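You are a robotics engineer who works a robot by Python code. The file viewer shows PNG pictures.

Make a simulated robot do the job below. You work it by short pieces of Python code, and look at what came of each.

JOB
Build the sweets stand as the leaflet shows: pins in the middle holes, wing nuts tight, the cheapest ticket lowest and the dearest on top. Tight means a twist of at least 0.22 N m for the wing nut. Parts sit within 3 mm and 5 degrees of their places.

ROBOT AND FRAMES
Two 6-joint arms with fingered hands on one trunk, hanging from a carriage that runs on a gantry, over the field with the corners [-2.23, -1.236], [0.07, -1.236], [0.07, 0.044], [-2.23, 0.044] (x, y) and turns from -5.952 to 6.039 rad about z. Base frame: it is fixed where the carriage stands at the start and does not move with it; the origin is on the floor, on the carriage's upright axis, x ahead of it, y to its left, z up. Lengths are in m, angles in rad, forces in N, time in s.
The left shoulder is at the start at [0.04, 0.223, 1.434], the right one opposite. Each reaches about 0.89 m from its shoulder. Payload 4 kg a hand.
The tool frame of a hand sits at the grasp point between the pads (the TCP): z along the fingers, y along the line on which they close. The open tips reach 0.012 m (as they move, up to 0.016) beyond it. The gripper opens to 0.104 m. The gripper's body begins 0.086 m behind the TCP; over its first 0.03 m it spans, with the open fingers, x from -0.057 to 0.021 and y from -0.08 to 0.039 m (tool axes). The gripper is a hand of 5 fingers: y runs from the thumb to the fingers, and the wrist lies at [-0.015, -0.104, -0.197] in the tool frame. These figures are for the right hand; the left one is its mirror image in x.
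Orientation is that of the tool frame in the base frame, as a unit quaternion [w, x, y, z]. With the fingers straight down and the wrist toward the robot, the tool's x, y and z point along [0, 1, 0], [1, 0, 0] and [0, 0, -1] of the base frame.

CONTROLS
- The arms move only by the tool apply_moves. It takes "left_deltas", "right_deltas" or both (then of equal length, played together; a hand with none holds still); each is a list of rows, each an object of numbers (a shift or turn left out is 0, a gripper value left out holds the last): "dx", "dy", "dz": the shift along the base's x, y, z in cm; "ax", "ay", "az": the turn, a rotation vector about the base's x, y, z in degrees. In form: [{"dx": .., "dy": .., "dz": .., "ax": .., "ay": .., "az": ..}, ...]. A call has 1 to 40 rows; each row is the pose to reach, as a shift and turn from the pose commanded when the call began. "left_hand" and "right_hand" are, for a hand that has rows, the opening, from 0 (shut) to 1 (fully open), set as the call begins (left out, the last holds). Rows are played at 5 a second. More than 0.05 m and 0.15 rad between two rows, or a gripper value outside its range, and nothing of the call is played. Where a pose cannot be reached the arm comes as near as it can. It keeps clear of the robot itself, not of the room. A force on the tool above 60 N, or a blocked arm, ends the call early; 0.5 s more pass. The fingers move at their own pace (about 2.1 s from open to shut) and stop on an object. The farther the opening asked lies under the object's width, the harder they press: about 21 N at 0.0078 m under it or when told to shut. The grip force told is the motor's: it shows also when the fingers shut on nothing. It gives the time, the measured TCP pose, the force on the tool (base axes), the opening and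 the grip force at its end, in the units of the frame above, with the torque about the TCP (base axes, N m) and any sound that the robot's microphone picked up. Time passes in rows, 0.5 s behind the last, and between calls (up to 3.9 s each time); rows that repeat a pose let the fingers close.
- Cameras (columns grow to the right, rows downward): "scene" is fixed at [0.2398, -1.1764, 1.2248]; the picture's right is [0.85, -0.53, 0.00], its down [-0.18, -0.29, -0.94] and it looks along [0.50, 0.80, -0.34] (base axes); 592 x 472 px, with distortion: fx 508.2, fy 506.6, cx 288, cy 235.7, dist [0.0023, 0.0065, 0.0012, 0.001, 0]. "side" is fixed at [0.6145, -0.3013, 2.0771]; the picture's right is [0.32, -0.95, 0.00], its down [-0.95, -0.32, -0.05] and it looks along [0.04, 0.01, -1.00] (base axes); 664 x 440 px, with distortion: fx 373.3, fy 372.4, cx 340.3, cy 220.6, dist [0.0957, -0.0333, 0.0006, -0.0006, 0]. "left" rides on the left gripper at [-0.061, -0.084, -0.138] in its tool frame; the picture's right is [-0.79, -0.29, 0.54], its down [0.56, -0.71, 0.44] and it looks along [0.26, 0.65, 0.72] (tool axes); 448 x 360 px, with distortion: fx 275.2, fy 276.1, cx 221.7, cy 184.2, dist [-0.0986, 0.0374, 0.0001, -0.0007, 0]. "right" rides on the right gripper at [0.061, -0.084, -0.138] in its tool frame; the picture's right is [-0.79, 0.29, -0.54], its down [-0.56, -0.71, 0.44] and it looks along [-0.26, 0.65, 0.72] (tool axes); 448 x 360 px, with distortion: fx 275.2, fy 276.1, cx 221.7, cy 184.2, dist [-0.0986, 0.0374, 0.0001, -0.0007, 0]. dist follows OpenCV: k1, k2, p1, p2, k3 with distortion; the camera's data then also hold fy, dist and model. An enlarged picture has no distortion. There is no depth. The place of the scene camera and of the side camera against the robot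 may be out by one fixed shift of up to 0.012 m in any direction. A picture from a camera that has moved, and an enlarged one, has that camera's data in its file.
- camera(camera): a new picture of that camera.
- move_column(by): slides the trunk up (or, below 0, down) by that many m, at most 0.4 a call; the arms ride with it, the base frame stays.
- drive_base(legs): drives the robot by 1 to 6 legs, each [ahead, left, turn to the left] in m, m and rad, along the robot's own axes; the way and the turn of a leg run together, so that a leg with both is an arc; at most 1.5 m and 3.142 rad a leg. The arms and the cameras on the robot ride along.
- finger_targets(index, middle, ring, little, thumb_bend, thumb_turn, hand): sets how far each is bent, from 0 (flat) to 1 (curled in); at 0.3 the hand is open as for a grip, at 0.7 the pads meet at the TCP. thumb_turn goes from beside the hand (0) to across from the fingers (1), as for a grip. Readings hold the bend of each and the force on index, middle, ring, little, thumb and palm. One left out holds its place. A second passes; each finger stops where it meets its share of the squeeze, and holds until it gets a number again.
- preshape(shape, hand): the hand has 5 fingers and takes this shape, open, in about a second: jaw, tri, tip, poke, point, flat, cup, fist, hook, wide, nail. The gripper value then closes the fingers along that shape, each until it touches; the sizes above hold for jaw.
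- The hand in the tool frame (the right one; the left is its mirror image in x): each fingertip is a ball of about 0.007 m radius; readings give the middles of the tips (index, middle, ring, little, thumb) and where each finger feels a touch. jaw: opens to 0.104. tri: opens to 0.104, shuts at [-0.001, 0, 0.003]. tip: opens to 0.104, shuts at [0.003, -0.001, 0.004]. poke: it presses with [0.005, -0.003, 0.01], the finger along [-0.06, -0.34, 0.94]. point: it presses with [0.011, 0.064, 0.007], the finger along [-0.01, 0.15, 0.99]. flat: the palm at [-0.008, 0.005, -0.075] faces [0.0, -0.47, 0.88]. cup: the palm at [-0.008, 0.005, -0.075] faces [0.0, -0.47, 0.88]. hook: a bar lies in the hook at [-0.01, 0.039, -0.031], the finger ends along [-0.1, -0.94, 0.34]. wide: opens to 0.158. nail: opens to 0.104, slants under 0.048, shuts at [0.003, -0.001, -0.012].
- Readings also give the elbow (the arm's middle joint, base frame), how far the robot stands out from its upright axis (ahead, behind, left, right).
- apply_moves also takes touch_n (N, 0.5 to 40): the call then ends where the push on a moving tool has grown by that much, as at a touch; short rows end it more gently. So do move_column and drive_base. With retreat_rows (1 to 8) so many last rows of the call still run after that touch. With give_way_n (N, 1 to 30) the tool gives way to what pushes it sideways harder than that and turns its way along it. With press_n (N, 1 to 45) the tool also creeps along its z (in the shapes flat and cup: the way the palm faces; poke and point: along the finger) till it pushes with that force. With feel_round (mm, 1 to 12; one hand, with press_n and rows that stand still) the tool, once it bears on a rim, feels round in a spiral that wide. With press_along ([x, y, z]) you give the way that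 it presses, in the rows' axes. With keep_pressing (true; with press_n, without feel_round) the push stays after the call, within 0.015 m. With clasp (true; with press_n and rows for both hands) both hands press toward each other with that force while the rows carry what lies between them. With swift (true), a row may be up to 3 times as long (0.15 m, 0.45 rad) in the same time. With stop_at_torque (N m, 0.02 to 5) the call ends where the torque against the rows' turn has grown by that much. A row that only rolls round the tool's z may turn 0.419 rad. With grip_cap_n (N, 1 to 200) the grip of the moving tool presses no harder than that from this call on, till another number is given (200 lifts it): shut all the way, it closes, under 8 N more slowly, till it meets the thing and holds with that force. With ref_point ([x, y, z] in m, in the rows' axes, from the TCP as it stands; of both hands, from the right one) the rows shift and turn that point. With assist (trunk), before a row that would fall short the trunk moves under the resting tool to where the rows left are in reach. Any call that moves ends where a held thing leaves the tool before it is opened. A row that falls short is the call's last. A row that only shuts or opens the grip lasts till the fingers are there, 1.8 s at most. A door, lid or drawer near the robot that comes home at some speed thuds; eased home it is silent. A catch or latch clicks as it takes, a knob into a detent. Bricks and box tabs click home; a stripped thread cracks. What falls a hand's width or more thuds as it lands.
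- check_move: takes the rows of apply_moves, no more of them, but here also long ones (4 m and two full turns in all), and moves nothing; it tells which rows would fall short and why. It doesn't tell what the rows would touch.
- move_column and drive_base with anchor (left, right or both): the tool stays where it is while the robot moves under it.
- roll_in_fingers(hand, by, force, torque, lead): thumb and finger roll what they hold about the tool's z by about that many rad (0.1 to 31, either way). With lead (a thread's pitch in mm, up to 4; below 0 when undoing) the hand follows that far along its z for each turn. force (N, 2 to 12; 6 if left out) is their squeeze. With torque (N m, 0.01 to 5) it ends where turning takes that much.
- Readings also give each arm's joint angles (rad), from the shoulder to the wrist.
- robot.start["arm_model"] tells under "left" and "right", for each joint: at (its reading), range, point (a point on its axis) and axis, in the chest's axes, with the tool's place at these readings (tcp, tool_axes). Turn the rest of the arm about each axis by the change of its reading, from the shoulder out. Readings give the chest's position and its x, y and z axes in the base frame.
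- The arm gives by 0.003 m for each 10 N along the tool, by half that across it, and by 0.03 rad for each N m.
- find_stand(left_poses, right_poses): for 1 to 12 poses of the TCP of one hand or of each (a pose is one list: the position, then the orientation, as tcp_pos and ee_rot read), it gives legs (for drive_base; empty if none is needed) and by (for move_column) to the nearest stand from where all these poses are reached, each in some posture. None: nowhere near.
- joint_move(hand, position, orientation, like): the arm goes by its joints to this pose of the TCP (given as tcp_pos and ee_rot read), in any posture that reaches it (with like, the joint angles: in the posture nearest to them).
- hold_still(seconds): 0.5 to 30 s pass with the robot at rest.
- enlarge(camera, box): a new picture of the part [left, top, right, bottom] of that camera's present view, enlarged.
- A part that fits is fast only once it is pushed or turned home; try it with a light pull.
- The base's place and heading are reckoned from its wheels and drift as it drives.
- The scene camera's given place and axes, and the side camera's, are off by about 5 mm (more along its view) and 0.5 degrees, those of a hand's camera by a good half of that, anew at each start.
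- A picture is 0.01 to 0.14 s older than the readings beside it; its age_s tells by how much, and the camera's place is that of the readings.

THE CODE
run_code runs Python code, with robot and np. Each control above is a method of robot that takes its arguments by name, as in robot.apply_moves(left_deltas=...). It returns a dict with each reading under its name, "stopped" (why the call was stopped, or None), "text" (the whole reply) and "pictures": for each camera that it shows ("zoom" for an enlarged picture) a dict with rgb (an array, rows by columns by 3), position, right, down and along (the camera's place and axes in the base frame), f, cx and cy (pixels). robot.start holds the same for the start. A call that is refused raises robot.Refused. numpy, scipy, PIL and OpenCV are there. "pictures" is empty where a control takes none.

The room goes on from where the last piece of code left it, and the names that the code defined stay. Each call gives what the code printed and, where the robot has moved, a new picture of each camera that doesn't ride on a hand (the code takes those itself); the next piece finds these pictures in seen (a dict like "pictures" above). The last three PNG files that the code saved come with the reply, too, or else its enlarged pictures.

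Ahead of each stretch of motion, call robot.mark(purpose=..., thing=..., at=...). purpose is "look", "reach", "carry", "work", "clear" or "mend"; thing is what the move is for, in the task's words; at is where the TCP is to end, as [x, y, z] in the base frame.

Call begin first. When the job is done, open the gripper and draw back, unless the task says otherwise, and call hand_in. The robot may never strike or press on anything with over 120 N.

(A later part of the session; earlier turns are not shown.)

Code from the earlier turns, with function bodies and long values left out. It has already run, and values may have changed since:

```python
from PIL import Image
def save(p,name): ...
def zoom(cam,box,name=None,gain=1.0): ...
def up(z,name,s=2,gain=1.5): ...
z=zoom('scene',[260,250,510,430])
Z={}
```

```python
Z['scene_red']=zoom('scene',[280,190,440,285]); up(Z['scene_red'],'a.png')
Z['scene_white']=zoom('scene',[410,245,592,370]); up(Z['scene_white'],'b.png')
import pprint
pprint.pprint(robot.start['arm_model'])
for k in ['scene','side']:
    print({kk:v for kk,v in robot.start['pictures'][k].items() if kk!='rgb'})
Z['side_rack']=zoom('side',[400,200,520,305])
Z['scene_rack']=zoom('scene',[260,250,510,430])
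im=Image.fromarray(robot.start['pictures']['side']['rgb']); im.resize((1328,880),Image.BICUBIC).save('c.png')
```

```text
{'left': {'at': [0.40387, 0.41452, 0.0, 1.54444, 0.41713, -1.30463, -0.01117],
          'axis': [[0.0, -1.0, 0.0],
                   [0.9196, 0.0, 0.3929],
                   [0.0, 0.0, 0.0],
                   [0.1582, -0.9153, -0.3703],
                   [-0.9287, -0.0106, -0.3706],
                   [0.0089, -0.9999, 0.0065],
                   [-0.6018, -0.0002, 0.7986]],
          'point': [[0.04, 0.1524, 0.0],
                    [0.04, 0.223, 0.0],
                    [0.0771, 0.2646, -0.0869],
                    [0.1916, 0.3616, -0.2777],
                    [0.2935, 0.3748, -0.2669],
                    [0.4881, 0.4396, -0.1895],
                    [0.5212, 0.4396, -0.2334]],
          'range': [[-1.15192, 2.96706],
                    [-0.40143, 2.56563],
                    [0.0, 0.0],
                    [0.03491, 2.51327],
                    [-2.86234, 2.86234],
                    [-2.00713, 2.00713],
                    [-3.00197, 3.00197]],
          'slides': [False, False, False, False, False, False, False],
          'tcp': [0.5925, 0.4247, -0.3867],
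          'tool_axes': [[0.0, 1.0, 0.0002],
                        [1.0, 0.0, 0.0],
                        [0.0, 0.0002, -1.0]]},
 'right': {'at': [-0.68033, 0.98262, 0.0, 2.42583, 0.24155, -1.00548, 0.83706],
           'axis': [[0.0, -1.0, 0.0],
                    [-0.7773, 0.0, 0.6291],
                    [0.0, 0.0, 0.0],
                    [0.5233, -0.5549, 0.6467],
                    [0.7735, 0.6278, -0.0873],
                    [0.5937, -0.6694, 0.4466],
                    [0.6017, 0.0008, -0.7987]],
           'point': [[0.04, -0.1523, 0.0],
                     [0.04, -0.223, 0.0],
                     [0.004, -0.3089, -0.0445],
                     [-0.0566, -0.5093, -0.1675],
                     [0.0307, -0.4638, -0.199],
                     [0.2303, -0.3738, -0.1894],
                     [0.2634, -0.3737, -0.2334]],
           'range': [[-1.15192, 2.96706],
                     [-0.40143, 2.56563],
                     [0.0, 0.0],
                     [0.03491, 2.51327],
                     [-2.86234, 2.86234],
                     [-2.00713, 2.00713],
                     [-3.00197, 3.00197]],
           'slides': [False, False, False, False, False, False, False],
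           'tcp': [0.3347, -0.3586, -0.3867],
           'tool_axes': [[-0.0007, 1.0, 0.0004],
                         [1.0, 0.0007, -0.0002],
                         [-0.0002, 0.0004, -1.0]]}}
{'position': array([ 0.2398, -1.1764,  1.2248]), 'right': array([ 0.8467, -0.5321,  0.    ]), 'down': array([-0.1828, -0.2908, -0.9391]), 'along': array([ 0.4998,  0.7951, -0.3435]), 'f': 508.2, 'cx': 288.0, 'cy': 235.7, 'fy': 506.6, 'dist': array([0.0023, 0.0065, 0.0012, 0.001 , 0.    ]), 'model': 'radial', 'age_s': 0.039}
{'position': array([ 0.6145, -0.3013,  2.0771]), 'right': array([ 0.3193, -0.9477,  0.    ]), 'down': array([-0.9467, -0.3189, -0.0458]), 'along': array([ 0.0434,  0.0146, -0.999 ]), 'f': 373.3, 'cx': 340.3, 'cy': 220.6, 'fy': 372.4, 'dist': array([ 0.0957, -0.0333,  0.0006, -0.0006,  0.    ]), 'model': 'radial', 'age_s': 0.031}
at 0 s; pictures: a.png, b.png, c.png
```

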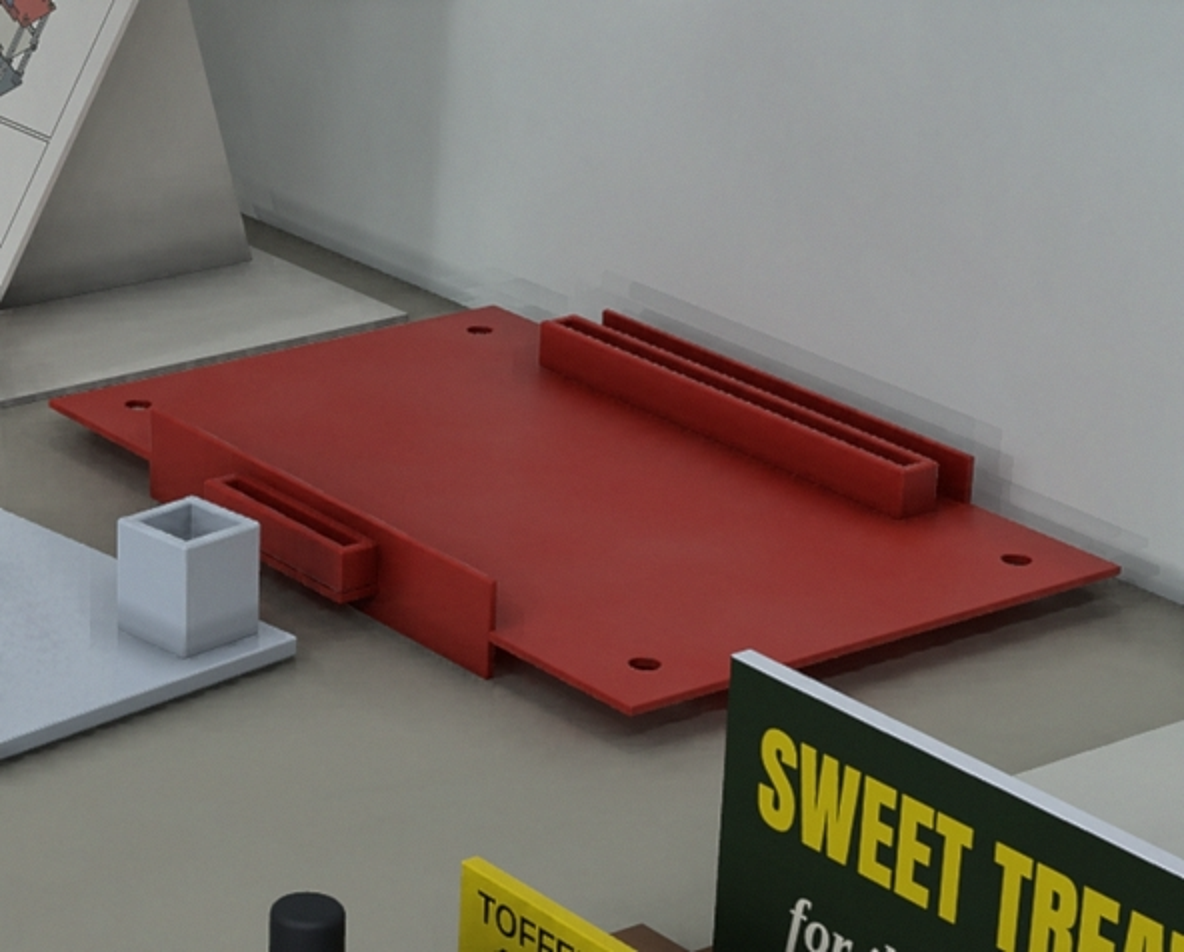

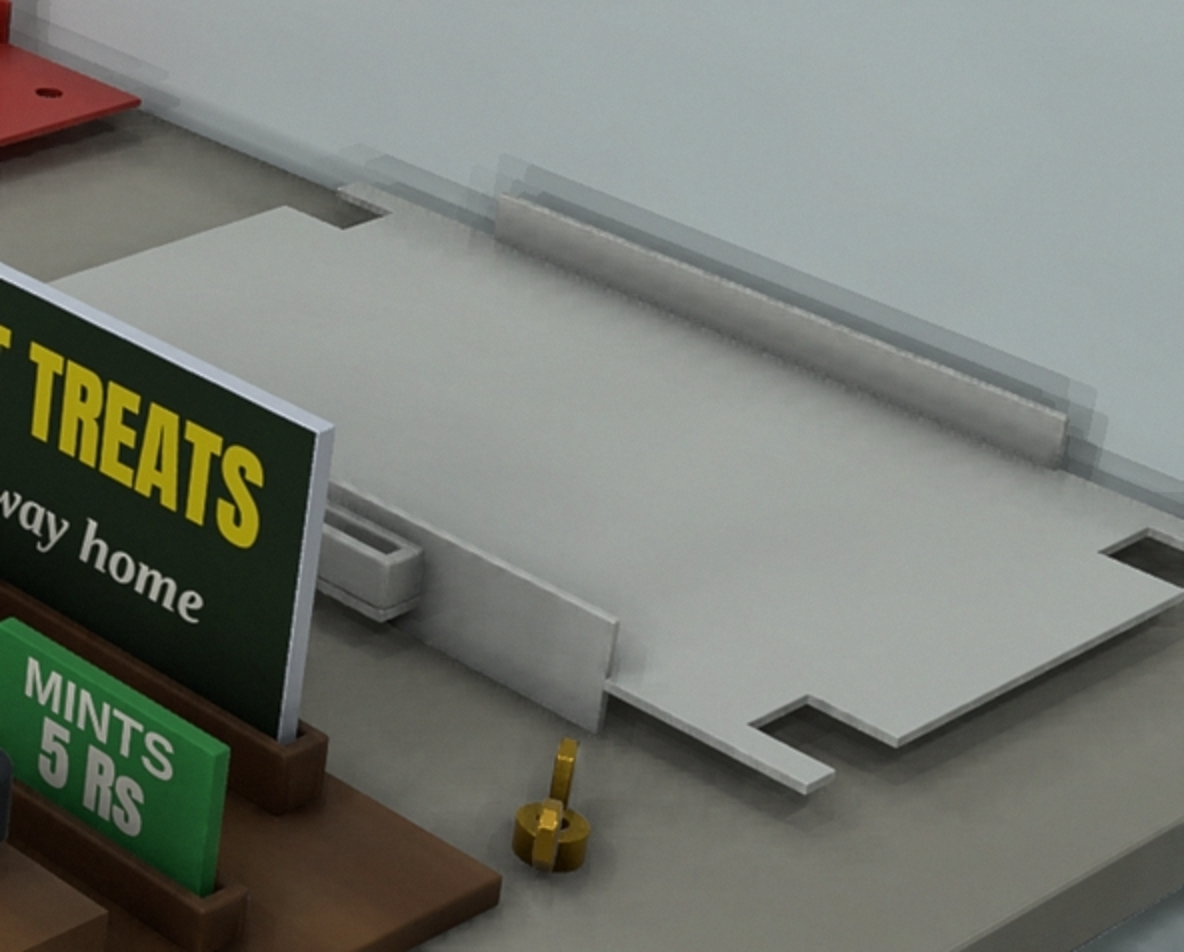

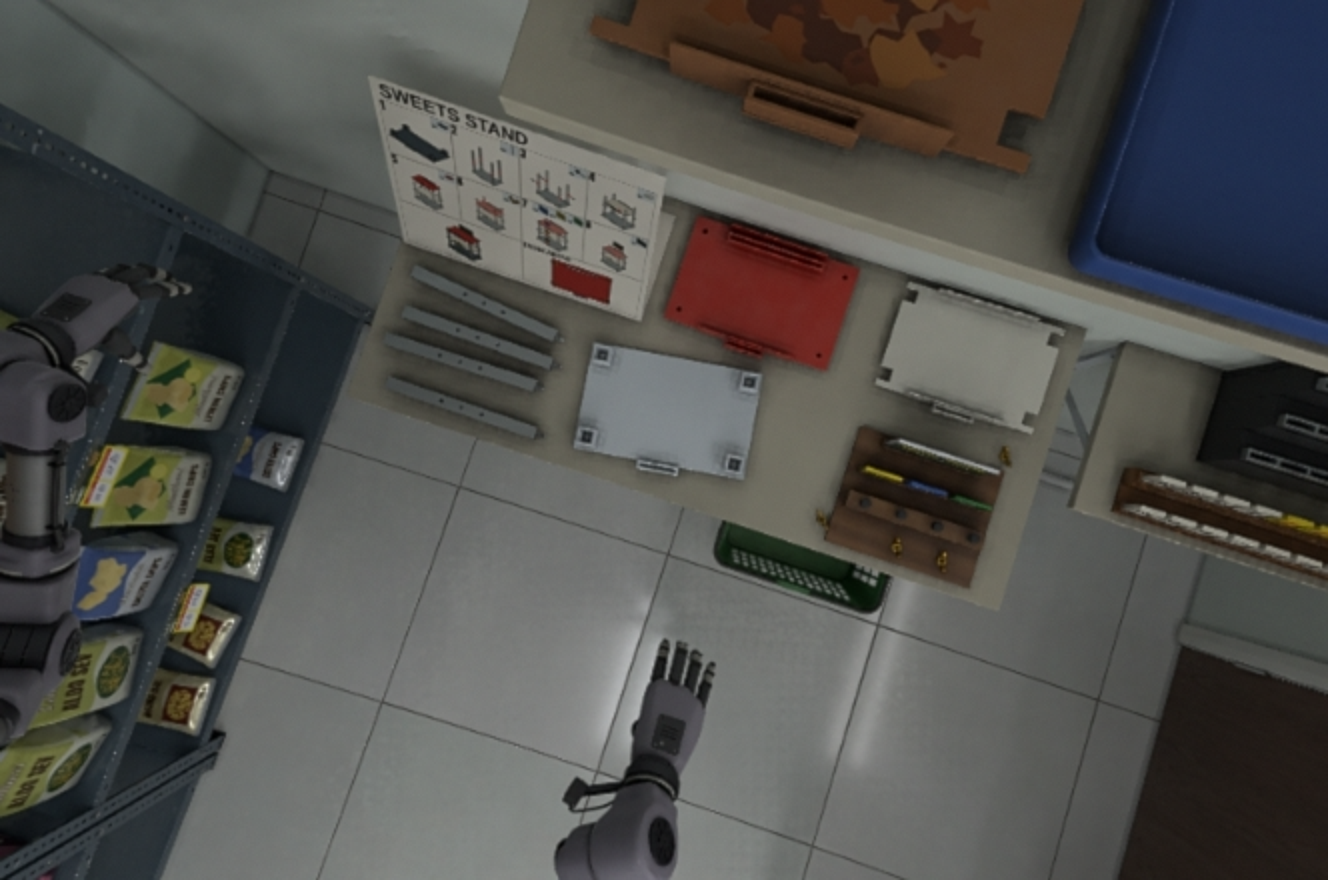

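```python
import cv2
from scipy.spatial.transform import Rotation as Rot
from scipy.optimize import least_squares
np.set_printoptions(precision=4,suppress=True,linewidth=150)
def ray(p,u,v,s=1):
    u=(u+0.5)/s-0.5; v=(v+0.5)/s-0.5
    if 'dist' in p and p.get('dist') is not None:
        K=np.array([[p['f'],0,p['cx']],[0,p.get('fy',p['f']),p['cy']],[0,0,1]])
        x,y=cv2.undistortPoints(np.array([[[u,v]]],float),K,np.array(p['dist'],float))[0,0]
    else:
        x=(u-p['cx'])/p['f']; y=(v-p['cy'])/p['f']
    d=np.array(p['along'])+x*np.array(p['right'])+y*np.array(p['down'])
    return np.array(p['position'],float), d/np.linalg.norm(d)
def tri(*rays):
    A=np.zeros((3,3)); b=np.zeros(3)
    for o,d in rays:
        M=np.eye(3)-np.outer(d,d); A+=M; b+=M@o
    X=np.linalg.solve(A,b)
    res=[np.linalg.norm((np.eye(3)-np.outer(d,d))@(X-o)) for o,d in rays]
    return X,np.array(res)
def onz(r,z):
    o,d=r; return o+d*(z-o[2])/d[2]
pairs={
 'base_FL':(('side_base',191,623),('scene_base',56,434)),
 'base_FR':(('side_base',1021,779),('scene_base',602,742)),
 'base_BR':(('side_base',1115,263),('scene_base',1112,562)),
 'sock_FL':(('side_base',255,565),('scene_base',144,331)),
 'sock_BL':(('side_base',333,164),('scene_base',512,241)),
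 'sock_BR':(('side_base',1052,298),('scene_base',1008,447)),
 'sock_FR':(('side_base',976,701),('scene_base',615,572)),
 'p1_mid':(('side_posts',603,671),('scene_posts',294,441)),
 'p2_mid':(('side_posts',599,488),('scene_posts',505,377)),
 'p3_mid':(('side_posts',669,389),('scene_posts',679,363)),
 'p4_mid':(('side_posts',695,253),('scene_posts',845,326)),
 'red_hFL':(('side_red',251,518),('scene_red',138,405)),
 'red_hBL':(('side_red',377,148),('scene_red',480,330)),
 'red_hBR':(('side_red',1046,370),('scene_red',1016,560)),
 'red_hFR':(('side_red',924,742),('scene_red',644,664)),
 'red_FL':(('side_red',180,558),('scene_red',49,402)),
 'red_FR':(('side_red',959,817),('scene_red',633,710)),
 'red_BR':(('side_red',1117,330),('scene_red',1120,567)),
 'wh_FR':(('side_white',927,805),('scene_white',807,787)),
 'wh_FR2':(('side_white',953,717),('scene_white',897,738)),
 'wh_BL2':(('side_white',340,186),('scene_white',286,207)),
 'rack_FR':(('side_rack',866,785),('scene_rack',540,877)),
 'rack_FL':(('side_rack',273,588),('scene_rack',32,436)),
 'rack_BR':(('side_rack',1013,299),('scene_rack',1074,614)),
 'pin1':(('side_rack',444,431),('scene_rack',292,264)),
 'pin4':(('side_rack',889,578),('scene_rack',689,526)),
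 'sign_TL':(('side_rack',587,170),('scene_rack',570,104)),
 'sign_TR':(('side_rack',992,302),('scene_rack',946,285)),
}
for k,(a,b) in pairs.items():
    X,res=tri(ray(Z[a[0]],a[1],a[2],2),ray(Z[b[0]],b[1],b[2],2))
    print(k,X,res)
```

```text
base_FL [ 0.5989 -0.1126  0.8112] [0.0028 0.0028]
base_FR [ 0.6407 -0.4029  0.8095] [0.0017 0.0017]
base_BR [ 0.8224 -0.3774  0.8111] [0.0009 0.0009]
sock_FL [ 0.6243 -0.1318  0.8471] [0.0033 0.0033]
sock_BL [ 0.7623 -0.113   0.8486] [0.0023 0.0023]
sock_BR [ 0.7982 -0.3587  0.8461] [0.0013 0.0013]
sock_FR [ 0.6598 -0.3773  0.8445] [0.0021 0.0021]
p1_mid [0.6027 0.0829 0.8256] [0.0028 0.0028]
p2_mid [0.6749 0.1098 0.8263] [0.0026 0.0026]
p3_mid [0.7239 0.0958 0.8264] [0.0023 0.0023]
p4_mid [0.7816 0.1043 0.827 ] [0.0024 0.0024]
red_hFL [ 0.8804 -0.2076  0.8205] [0.0011 0.0011]
red_hBL [ 1.02   -0.2082  0.8221] [0.0002 0.0002]
red_hBR [ 1.0216 -0.4575  0.8197] [0.0007 0.0007]
red_hFR [ 0.8816 -0.4573  0.8187] [0.0004 0.0004]
red_FL [ 0.8587 -0.1882  0.8199] [0.0015 0.0015]
red_FR [ 0.8607 -0.4774  0.8174] [0.0003 0.0003]
red_BR [ 1.0435 -0.4771  0.8194] [0.0009 0.0009]
wh_FR [ 0.8689 -0.8337  0.814 ] [0.001 0.001]
wh_FR2 [ 0.9025 -0.8331  0.8147] [0.0013 0.0013]
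wh_BL2 [ 1.0158 -0.5616  0.818 ] [0.0012 0.0012]
rack_FR [ 0.5893 -0.8147  0.8051] [0.0011 0.0011]
rack_FL [ 0.5871 -0.5641  0.8063] [0.002 0.002]
rack_BR [ 0.7952 -0.8129  0.8055] [0.0005 0.0005]
pin1 [ 0.6675 -0.5966  0.8624] [0.001 0.001]
pin4 [ 0.6694 -0.7777  0.8597] [0.0001 0.0001]
sign_TL [ 0.7759 -0.6082  0.8997] [0.0009 0.0009]
sign_TR [ 0.7779 -0.7677  0.8989] [0.0001 0.0001]
at 0 s; pictures: none, as the robot has not moved
```

```python
S0=robot.start['pictures']
z=zoom('scene',[0,0,200,200]); Z['scene_arm']=z; up(z,'a.png')
z=zoom('side',[270,310,380,440]); Z['side_rhand']=z; up(z,'b.png')
z=zoom('side',[0,110,110,200]); Z['side_lhand']=z; up(z,'c.png')
sd=S0['side']; sc=S0['scene']
for n,(u,v) in dict(tFL=(352,397),tFR=(997,608),tBR=(1087,328)).items():
    print(n,onz(ray(sd,u,v,2),0.80))
for zz in (1.3,1.4,1.5,1.6):
    print('upper shelf corner',zz,onz(ray(sd,500,97,2),zz),onz(ray(sd,1328,348,2),zz))
print('leaflet TL',tri(ray(sd,369,76,2),ray(sc,243,101)))
print('leaflet TR',tri(ray(sd,665,176,2),ray(sc,324,116)))
print('leaflet BR',tri(ray(sd,641,319,2),ray(sc,273,228)))
print('leaflet BL',tri(ray(sd,403,241,2),ray(sc,204,190)))
print('rack foot',onz(ray(sc,163,362),0.0))
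```

```text
tFL [0.5646 0.2677 0.8   ]
tFR [ 0.5749 -0.8693  0.8   ]
tBR [ 1.0701 -0.8684  0.8   ]
upper shelf corner 1.3 [0.9294 0.0035 1.3   ] [ 0.9438 -0.8722  1.3   ]
upper shelf corner 1.4 [ 0.8888 -0.0357  1.4   ] [ 0.9015 -0.7988  1.4   ]
upper shelf corner 1.5 [ 0.8483 -0.075   1.5   ] [ 0.8591 -0.7253  1.5   ]
upper shelf corner 1.6 [ 0.8078 -0.1142  1.6   ] [ 0.8167 -0.6518  1.6   ]
leaflet TL (array([0.984 , 0.2621, 1.0786]), array([0.0034, 0.0034]))
leaflet TR (array([ 0.9911, -0.15  ,  1.0741]), array([0.0019, 0.0019]))
leaflet BR (array([ 0.8445, -0.1496,  0.8099]), array([0.0027, 0.0027]))
leaflet BL (array([0.8401, 0.2701, 0.8131]), array([0.0016, 0.0016]))
rack foot [0.7617 0.6343 0.    ]
at 0 s; pictures: a.png, b.png, c.png
```

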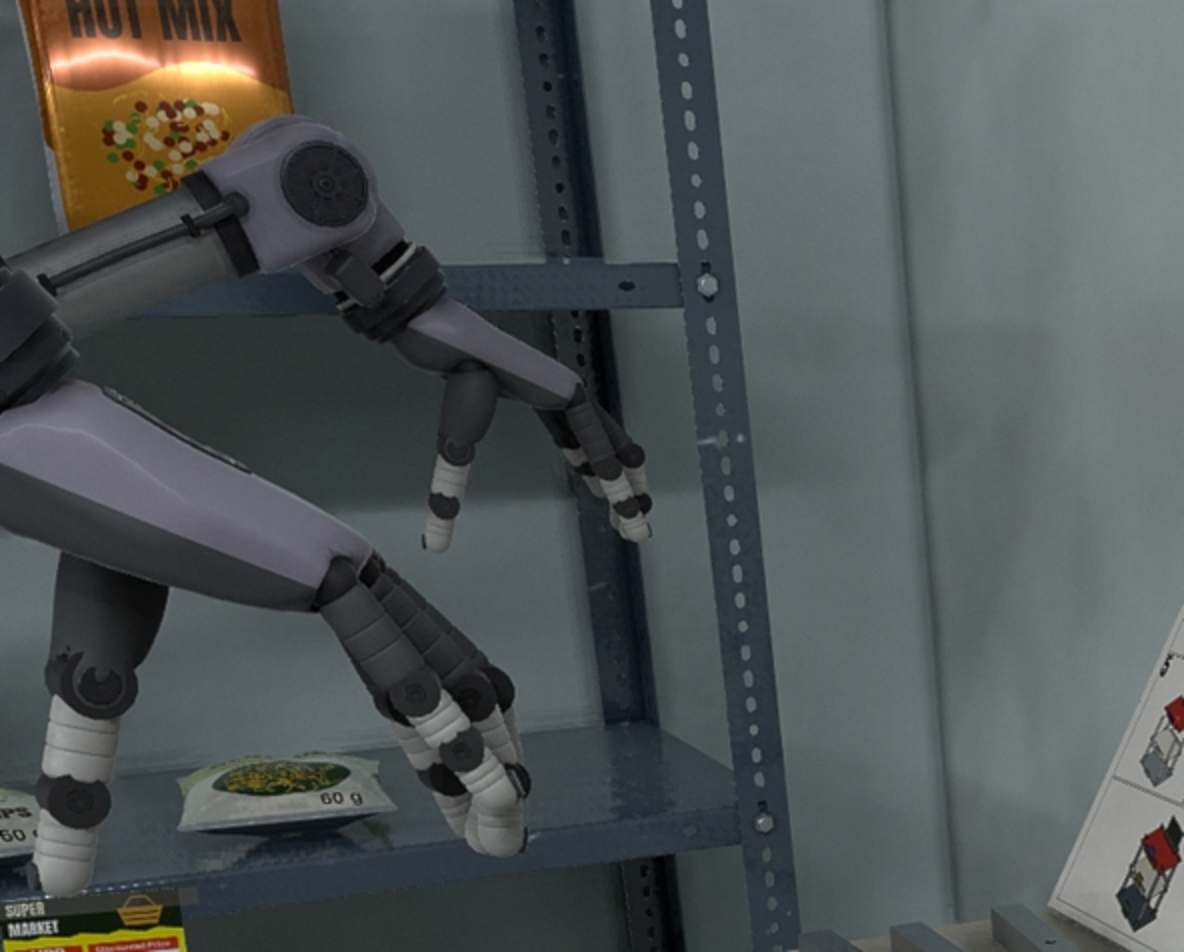

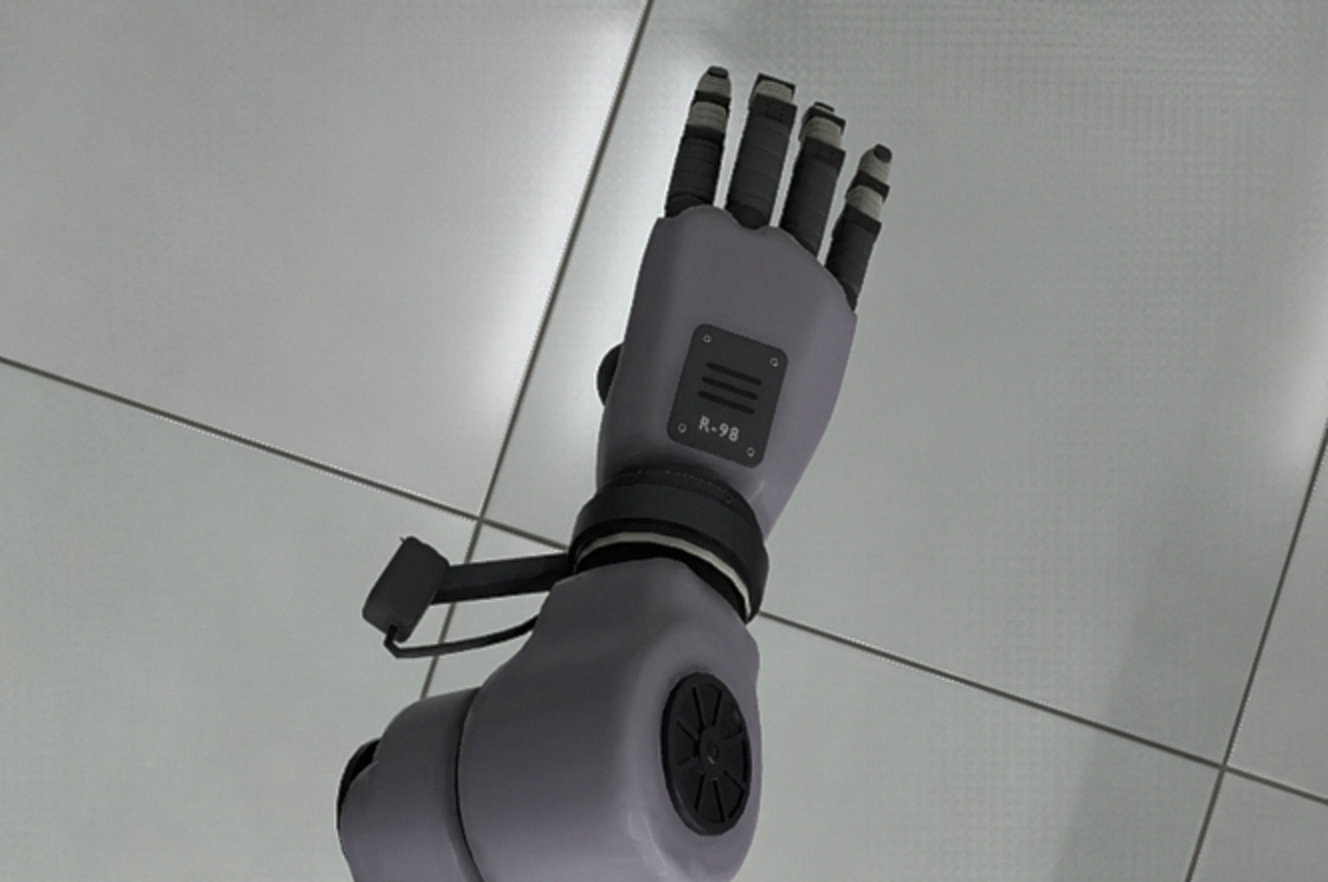

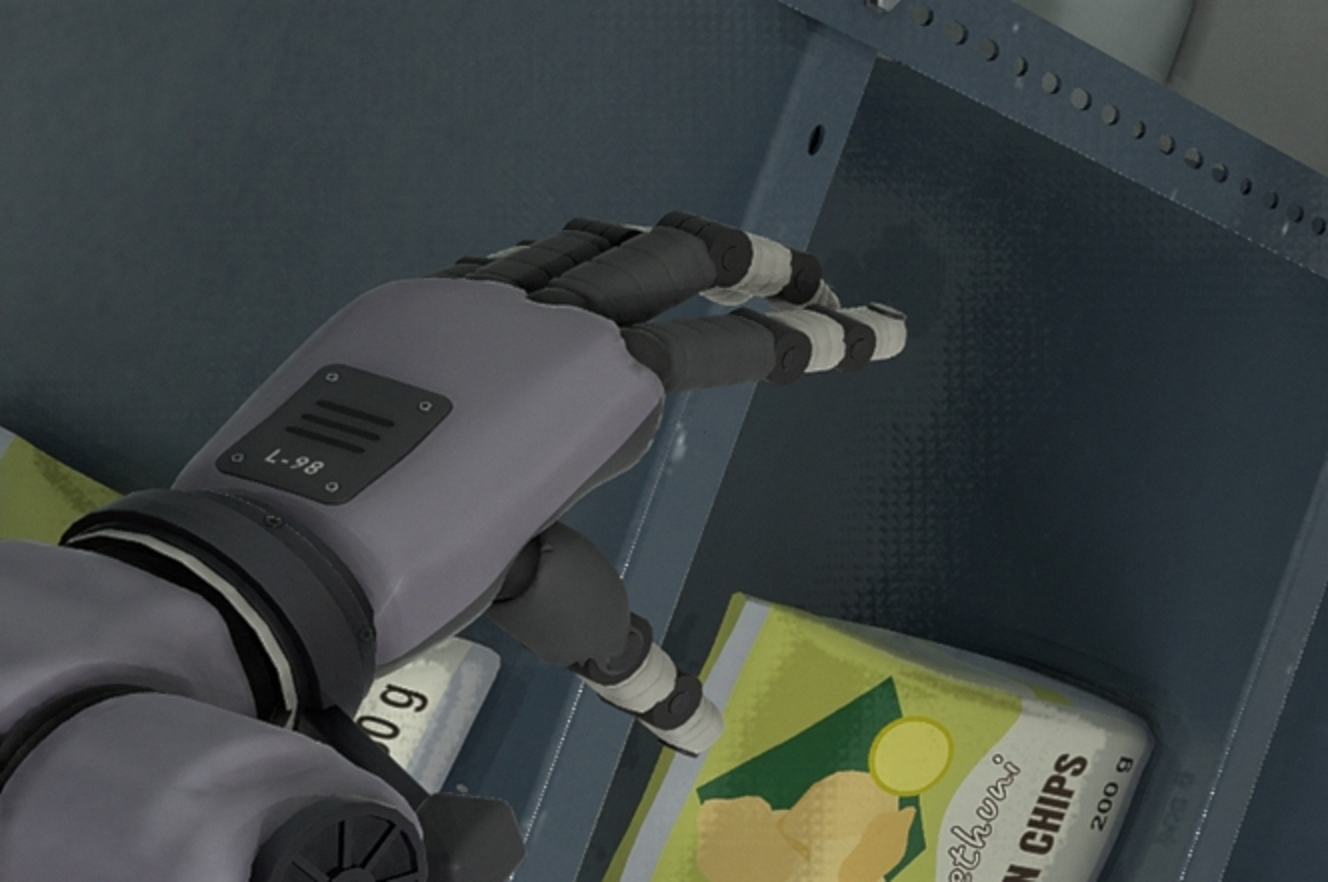

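```python
lib = r'''
import numpy as np, cv2
from scipy.spatial.transform import Rotation as Rot
AM=robot.start['arm_model']
IDX=[0,1,3,4,5,6]
def rod(a,t):
    K=np.array([[0,-a[2],a[1]],[a[2],0,-a[0]],[-a[1],a[0],0]])
    return np.eye(3)+np.sin(t)*K+(1-np.cos(t))*K@K
ARM={}
for h in ('left','right'):
    m=AM[h]
    ax=np.array(m['axis'])[IDX]; ax/=np.linalg.norm(ax,axis=1)[:,None]
    T=np.array(m['tool_axes']).T
    U,_,Vt=np.linalg.svd(T)
    ARM[h]=dict(at=np.array(m['at'])[IDX],ax=ax,pt=np.array(m['point'])[IDX],rng=np.array(m['range'])[IDX],tcp=np.array(m['tcp']),R=U@Vt)
def fk(h,q,full=False):
    A=ARM[h]; R=np.eye(3); t=np.zeros(3); axs=[];pts=[]
    for i in range(6):
        axs.append(R@A['ax'][i]); pts.append(R@A['pt'][i]+t)
        Ri=rod(A['ax'][i],q[i]-A['at'][i]); ti=A['pt'][i]-Ri@A['pt'][i]
        t=R@ti+t; R=R@Ri
    p=R@A['tcp']+t; Rt=R@A['R']
    if full: return p,Rt,np.array(axs),np.array(pts)
    return p,Rt
def logR(R):
    c=np.clip((np.trace(R)-1)/2,-1,1); th=np.arccos(c)
    v=np.array([R[2,1]-R[1,2],R[0,2]-R[2,0],R[1,0]-R[0,1]])
    if th<1e-6: return v/2
    if th>3.1: return Rot.from_matrix(R).as_rotvec()
    return v*th/(2*np.sin(th))
def Rz(a): return rod(np.array([0,0,1.]),a)
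def Rx(a): return rod(np.array([1.,0,0]),a)
def Ry(a): return rod(np.array([0,1.,0]),a)
D=np.pi/180
def ik(h,p,R,q0,stand,it=40):
    # stand=(x,y,yaw,z of chest)
    Rb=Rz(stand[2]); pc=Rb.T@(np.array(p)-np.array([stand[0],stand[1],stand[3]])); Rc=Rb.T@R
    q=np.array(q0,float); rng=ARM[h]['rng']
    for _ in range(it):
        pp,RR,axs,pts=fk(h,q,True)
        e=np.r_[pc-pp,0.25*logR(Rc@RR.T)]
        if np.linalg.norm(e)<1e-4: break
        J=np.vstack([np.cross(axs,pp-pts).T,0.25*axs.T])
        dq=J.T@np.linalg.solve(J@J.T+1e-4*np.eye(6),e)
        n=np.abs(dq).max()
        if n>0.4: dq*=0.4/n
        q=np.clip(q+dq,rng[:,0],rng[:,1])
    pp,RR,axs,pts=fk(h,q,True)
    err=np.linalg.norm(np.r_[pc-pp,0.25*logR(Rc@RR.T)])
    return q,err
def margin(h,q):
    r=ARM[h]['rng']; return np.minimum(q-r[:,0],r[:,1]-q).min()
def sigma(h,q):
    pp,RR,axs,pts=fk(h,q,True)
    J=np.vstack([np.cross(axs,pp-pts).T,0.25*axs.T]); return np.linalg.svd(J)[1][-1]
def joints_w(h,q,stand):
    pp,RR,axs,pts=fk(h,q,True); Rb=Rz(stand[2])
    return pts@Rb.T+np.array([stand[0],stand[1],stand[3]])
def ik_all(h,p,R,stand,n=30,seed=0):
    rs=np.random.RandomState(seed); rng=ARM[h]['rng']; out=[]
    for i in range(n):
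        q,e=ik(h,p,R,rs.uniform(rng[:,0],rng[:,1]),stand,60)
        if e<5e-4 and not any(np.abs(q-o).max()<0.05 for o in out): out.append(q)
    return out
RD=np.array([[0,1,0],[1,0,0],[0,0,-1.]]).T
def q2R(q): return Rot.from_quat([q[1],q[2],q[3],q[0]]).as_matrix()
def R2q(R):
    x,y,z,w=Rot.from_matrix(R).as_quat(); return [float(w),float(x),float(y),float(z)]
def interp(p0,R0,p1,R1,s):
    return p0+(p1-p0)*s, Rot.from_rotvec(logR(R1@R0.T)*s).as_matrix()@R0
def track(h,poses,q0,stand,step=0.04,astep=0.15):
    # follow straight segments; gives list of (q,err)
    q=np.array(q0,float); Rb=Rz(stand[2]); p,R=fk(h,q); p=Rb@p+np.array([stand[0],stand[1],stand[3]]); R=Rb@R
    out=[]
    for p1,R1 in poses:
        p1=np.array(p1,float)
        n=max(1,int(np.ceil(max(np.linalg.norm(p1-p)/step,np.linalg.norm(logR(R1@R.T))/astep))))
        seg=[]
        for i in range(1,n+1):
            pi,Ri=interp(p,R,p1,R1,i/n)
            q,e=ik(h,pi,Ri,q,stand,25); seg.append((q.copy(),e))
        out.append(seg); p,R=p1,R1
    return out
'''
open('lib1.py','w').write(lib); exec(lib)
qL0=ARM['left']['at']; qR0=ARM['right']['at']
print(fk('left',qL0))
import time
t0=time.time()
ang=8.2*D
Rins=Rz(ang)@Rx(-90*D)@RD
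for st in [(0.07,-0.2,0,1.434),(0.07,-0.2,0,1.3),(0.07,-0.2,-0.5,1.3),(0.07,-0.1,-0.5,1.2)]:
    print(st)
    for n,p,R in [('p1',[0.603,0.04,0.816],RD),('p4',[0.775,0.06,0.816],RD),('BR',[0.798,-0.359,0.98],Rins),('FL',[0.624,-0.132,0.98],Rins)]:
        for q in ik_all('left',p,R,st,20): print('  ',n,q.round(2),round(margin('left',q),2),round(sigma('left',q),3),joints_w('left',q,st)[2].round(2))
print(time.time()-t0)
```

```text
(array([ 0.5925,  0.4247, -0.3867]), array([[ 0.    ,  1.    , -0.    ],
       [ 1.    ,  0.    ,  0.0002],
       [ 0.0002,  0.    , -1.    ]]))
(0.07, -0.2, 0, 1.434)
   p1 [ 0.18 -0.06  1.2  -0.08 -0.73  0.03] 0.34 0.089 [0.2 0.  1.1]
   FL [ 0.18  0.07  1.24  1.78 -0.82 -0.2 ] 0.47 0.056 [0.2  0.05 1.1 ]
   FL [ 0.22 -0.01  0.8  -1.09  0.92  2.42] 0.39 0.068 [0.22 0.02 1.11]
(0.07, -0.2, 0, 1.3)
   p1 [ 0.15 -0.09  1.67 -0.09 -1.18 -0.01] 0.31 0.12 [ 0.19 -0.01  0.97]
   p4 [ 0.74 -0.02  0.76 -0.02 -0.85  0.02] 0.38 0.07 [0.36 0.02 1.07]
   FL [ 0.09  0.02  1.78  1.3  -0.82  0.42] 0.43 0.072 [0.17 0.03 0.96]
(0.07, -0.2, -0.5, 1.3)
   p1 [-0.5   0.7   2.    0.08 -0.99  0.97] 0.51 0.076 [0.23 0.22 1.05]
   p1 [-0.49  1.16  1.9  -2.73  0.86 -1.99] 0.13 0.067 [0.33 0.27 1.17]
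   p4 [ 0.09  0.63  1.43  0.33 -0.97  0.52] 1.04 0.105 [0.36 0.13 1.03]
   p4 [ 0.1   0.87  1.22 -2.46  0.82 -2.83] 0.18 0.075 [0.38 0.18 1.08]
   BR [ 0.38  0.12  1.37  1.17 -0.35  0.54] 0.52 0.035 [ 0.37 -0.06  0.99]
   BR [ 0.42  0.09  0.96 -0.99  0.39  2.61] 0.39 0.046 [ 0.37 -0.08  1.  ]
   FL [-0.44  0.53  1.84 -0.13  0.25  2.18] 0.68 0.042 [0.21 0.18 1.02]
   FL [-0.44  0.93  1.76 -2.64 -0.34 -1.22] 0.23 0.048 [0.29 0.25 1.1 ]
(0.07, -0.1, -0.5, 1.2)
   p1 [-0.17  0.35  2.25 -0.03 -1.53  0.65] 0.27 0.067 [0.25 0.19 0.88]
   p1 [-0.17  1.01  2.16 -2.68  1.37 -2.14] 0.18 0.067 [0.35 0.33 1.01]
   p1 [-1.07  2.09  2.27  0.09 -1.    2.46] 0.08 0.072 [0.5  0.26 1.26]
   p4 [ 0.26  0.48  1.67  0.17 -1.36  0.53] 0.65 0.108 [0.38 0.17 0.91]
   p4 [ 0.27  0.8   1.53 -2.64  1.23 -2.66] 0.22 0.107 [0.41 0.25 0.98]
   BR [ 0.56 -0.13  1.35  0.55 -0.42  0.96] 0.28 0.056 [ 0.37 -0.06  0.93]
   FL [-0.23  0.3   2.26  0.5  -0.43  1.41] 0.25 0.082 [0.22 0.19 0.87]
8.666092157363892
at 0 s; pictures: none, as the robot has not moved
```

```python
H={}
for c in ('left','right'):
    r=robot.camera(camera=c); H[c+'0']=r['pictures'][c]
    up(H[c+'0'],c+'.png',s=3,gain=1.3)
    print({k:v for k,v in H[c+'0'].items() if k!='rgb'})
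print(r.keys()); print(r['text'])
```

```text
{'position': array([0.5093, 0.363 , 1.1865]), 'right': array([-0.2889, -0.7885, -0.5428]), 'down': array([-0.7061,  0.5583, -0.4353]), 'along': array([ 0.6464,  0.2576, -0.7181]), 'f': 275.2, 'cx': 221.7, 'cy': 184.2, 'fy': 276.1, 'dist': array([-0.0986,  0.0374,  0.0001, -0.0007,  0.    ]), 'model': 'radial', 'age_s': 0.039}
{'position': array([ 0.2504, -0.299 ,  1.1846]), 'right': array([ 0.2906, -0.7889,  0.5415]), 'down': array([-0.7048, -0.5593, -0.4364]), 'along': array([ 0.6471, -0.2549, -0.7185]), 'f': 275.2, 'cx': 221.7, 'cy': 184.2, 'fy': 276.1, 'dist': array([-0.0986,  0.0374,  0.0001, -0.0007,  0.    ]), 'model': 'radial', 'age_s': 0.023}
dict_keys(['stopped', 'text', 'taken', 'pictures'])
taken
at 0 s; pictures: left.png, right.png
```

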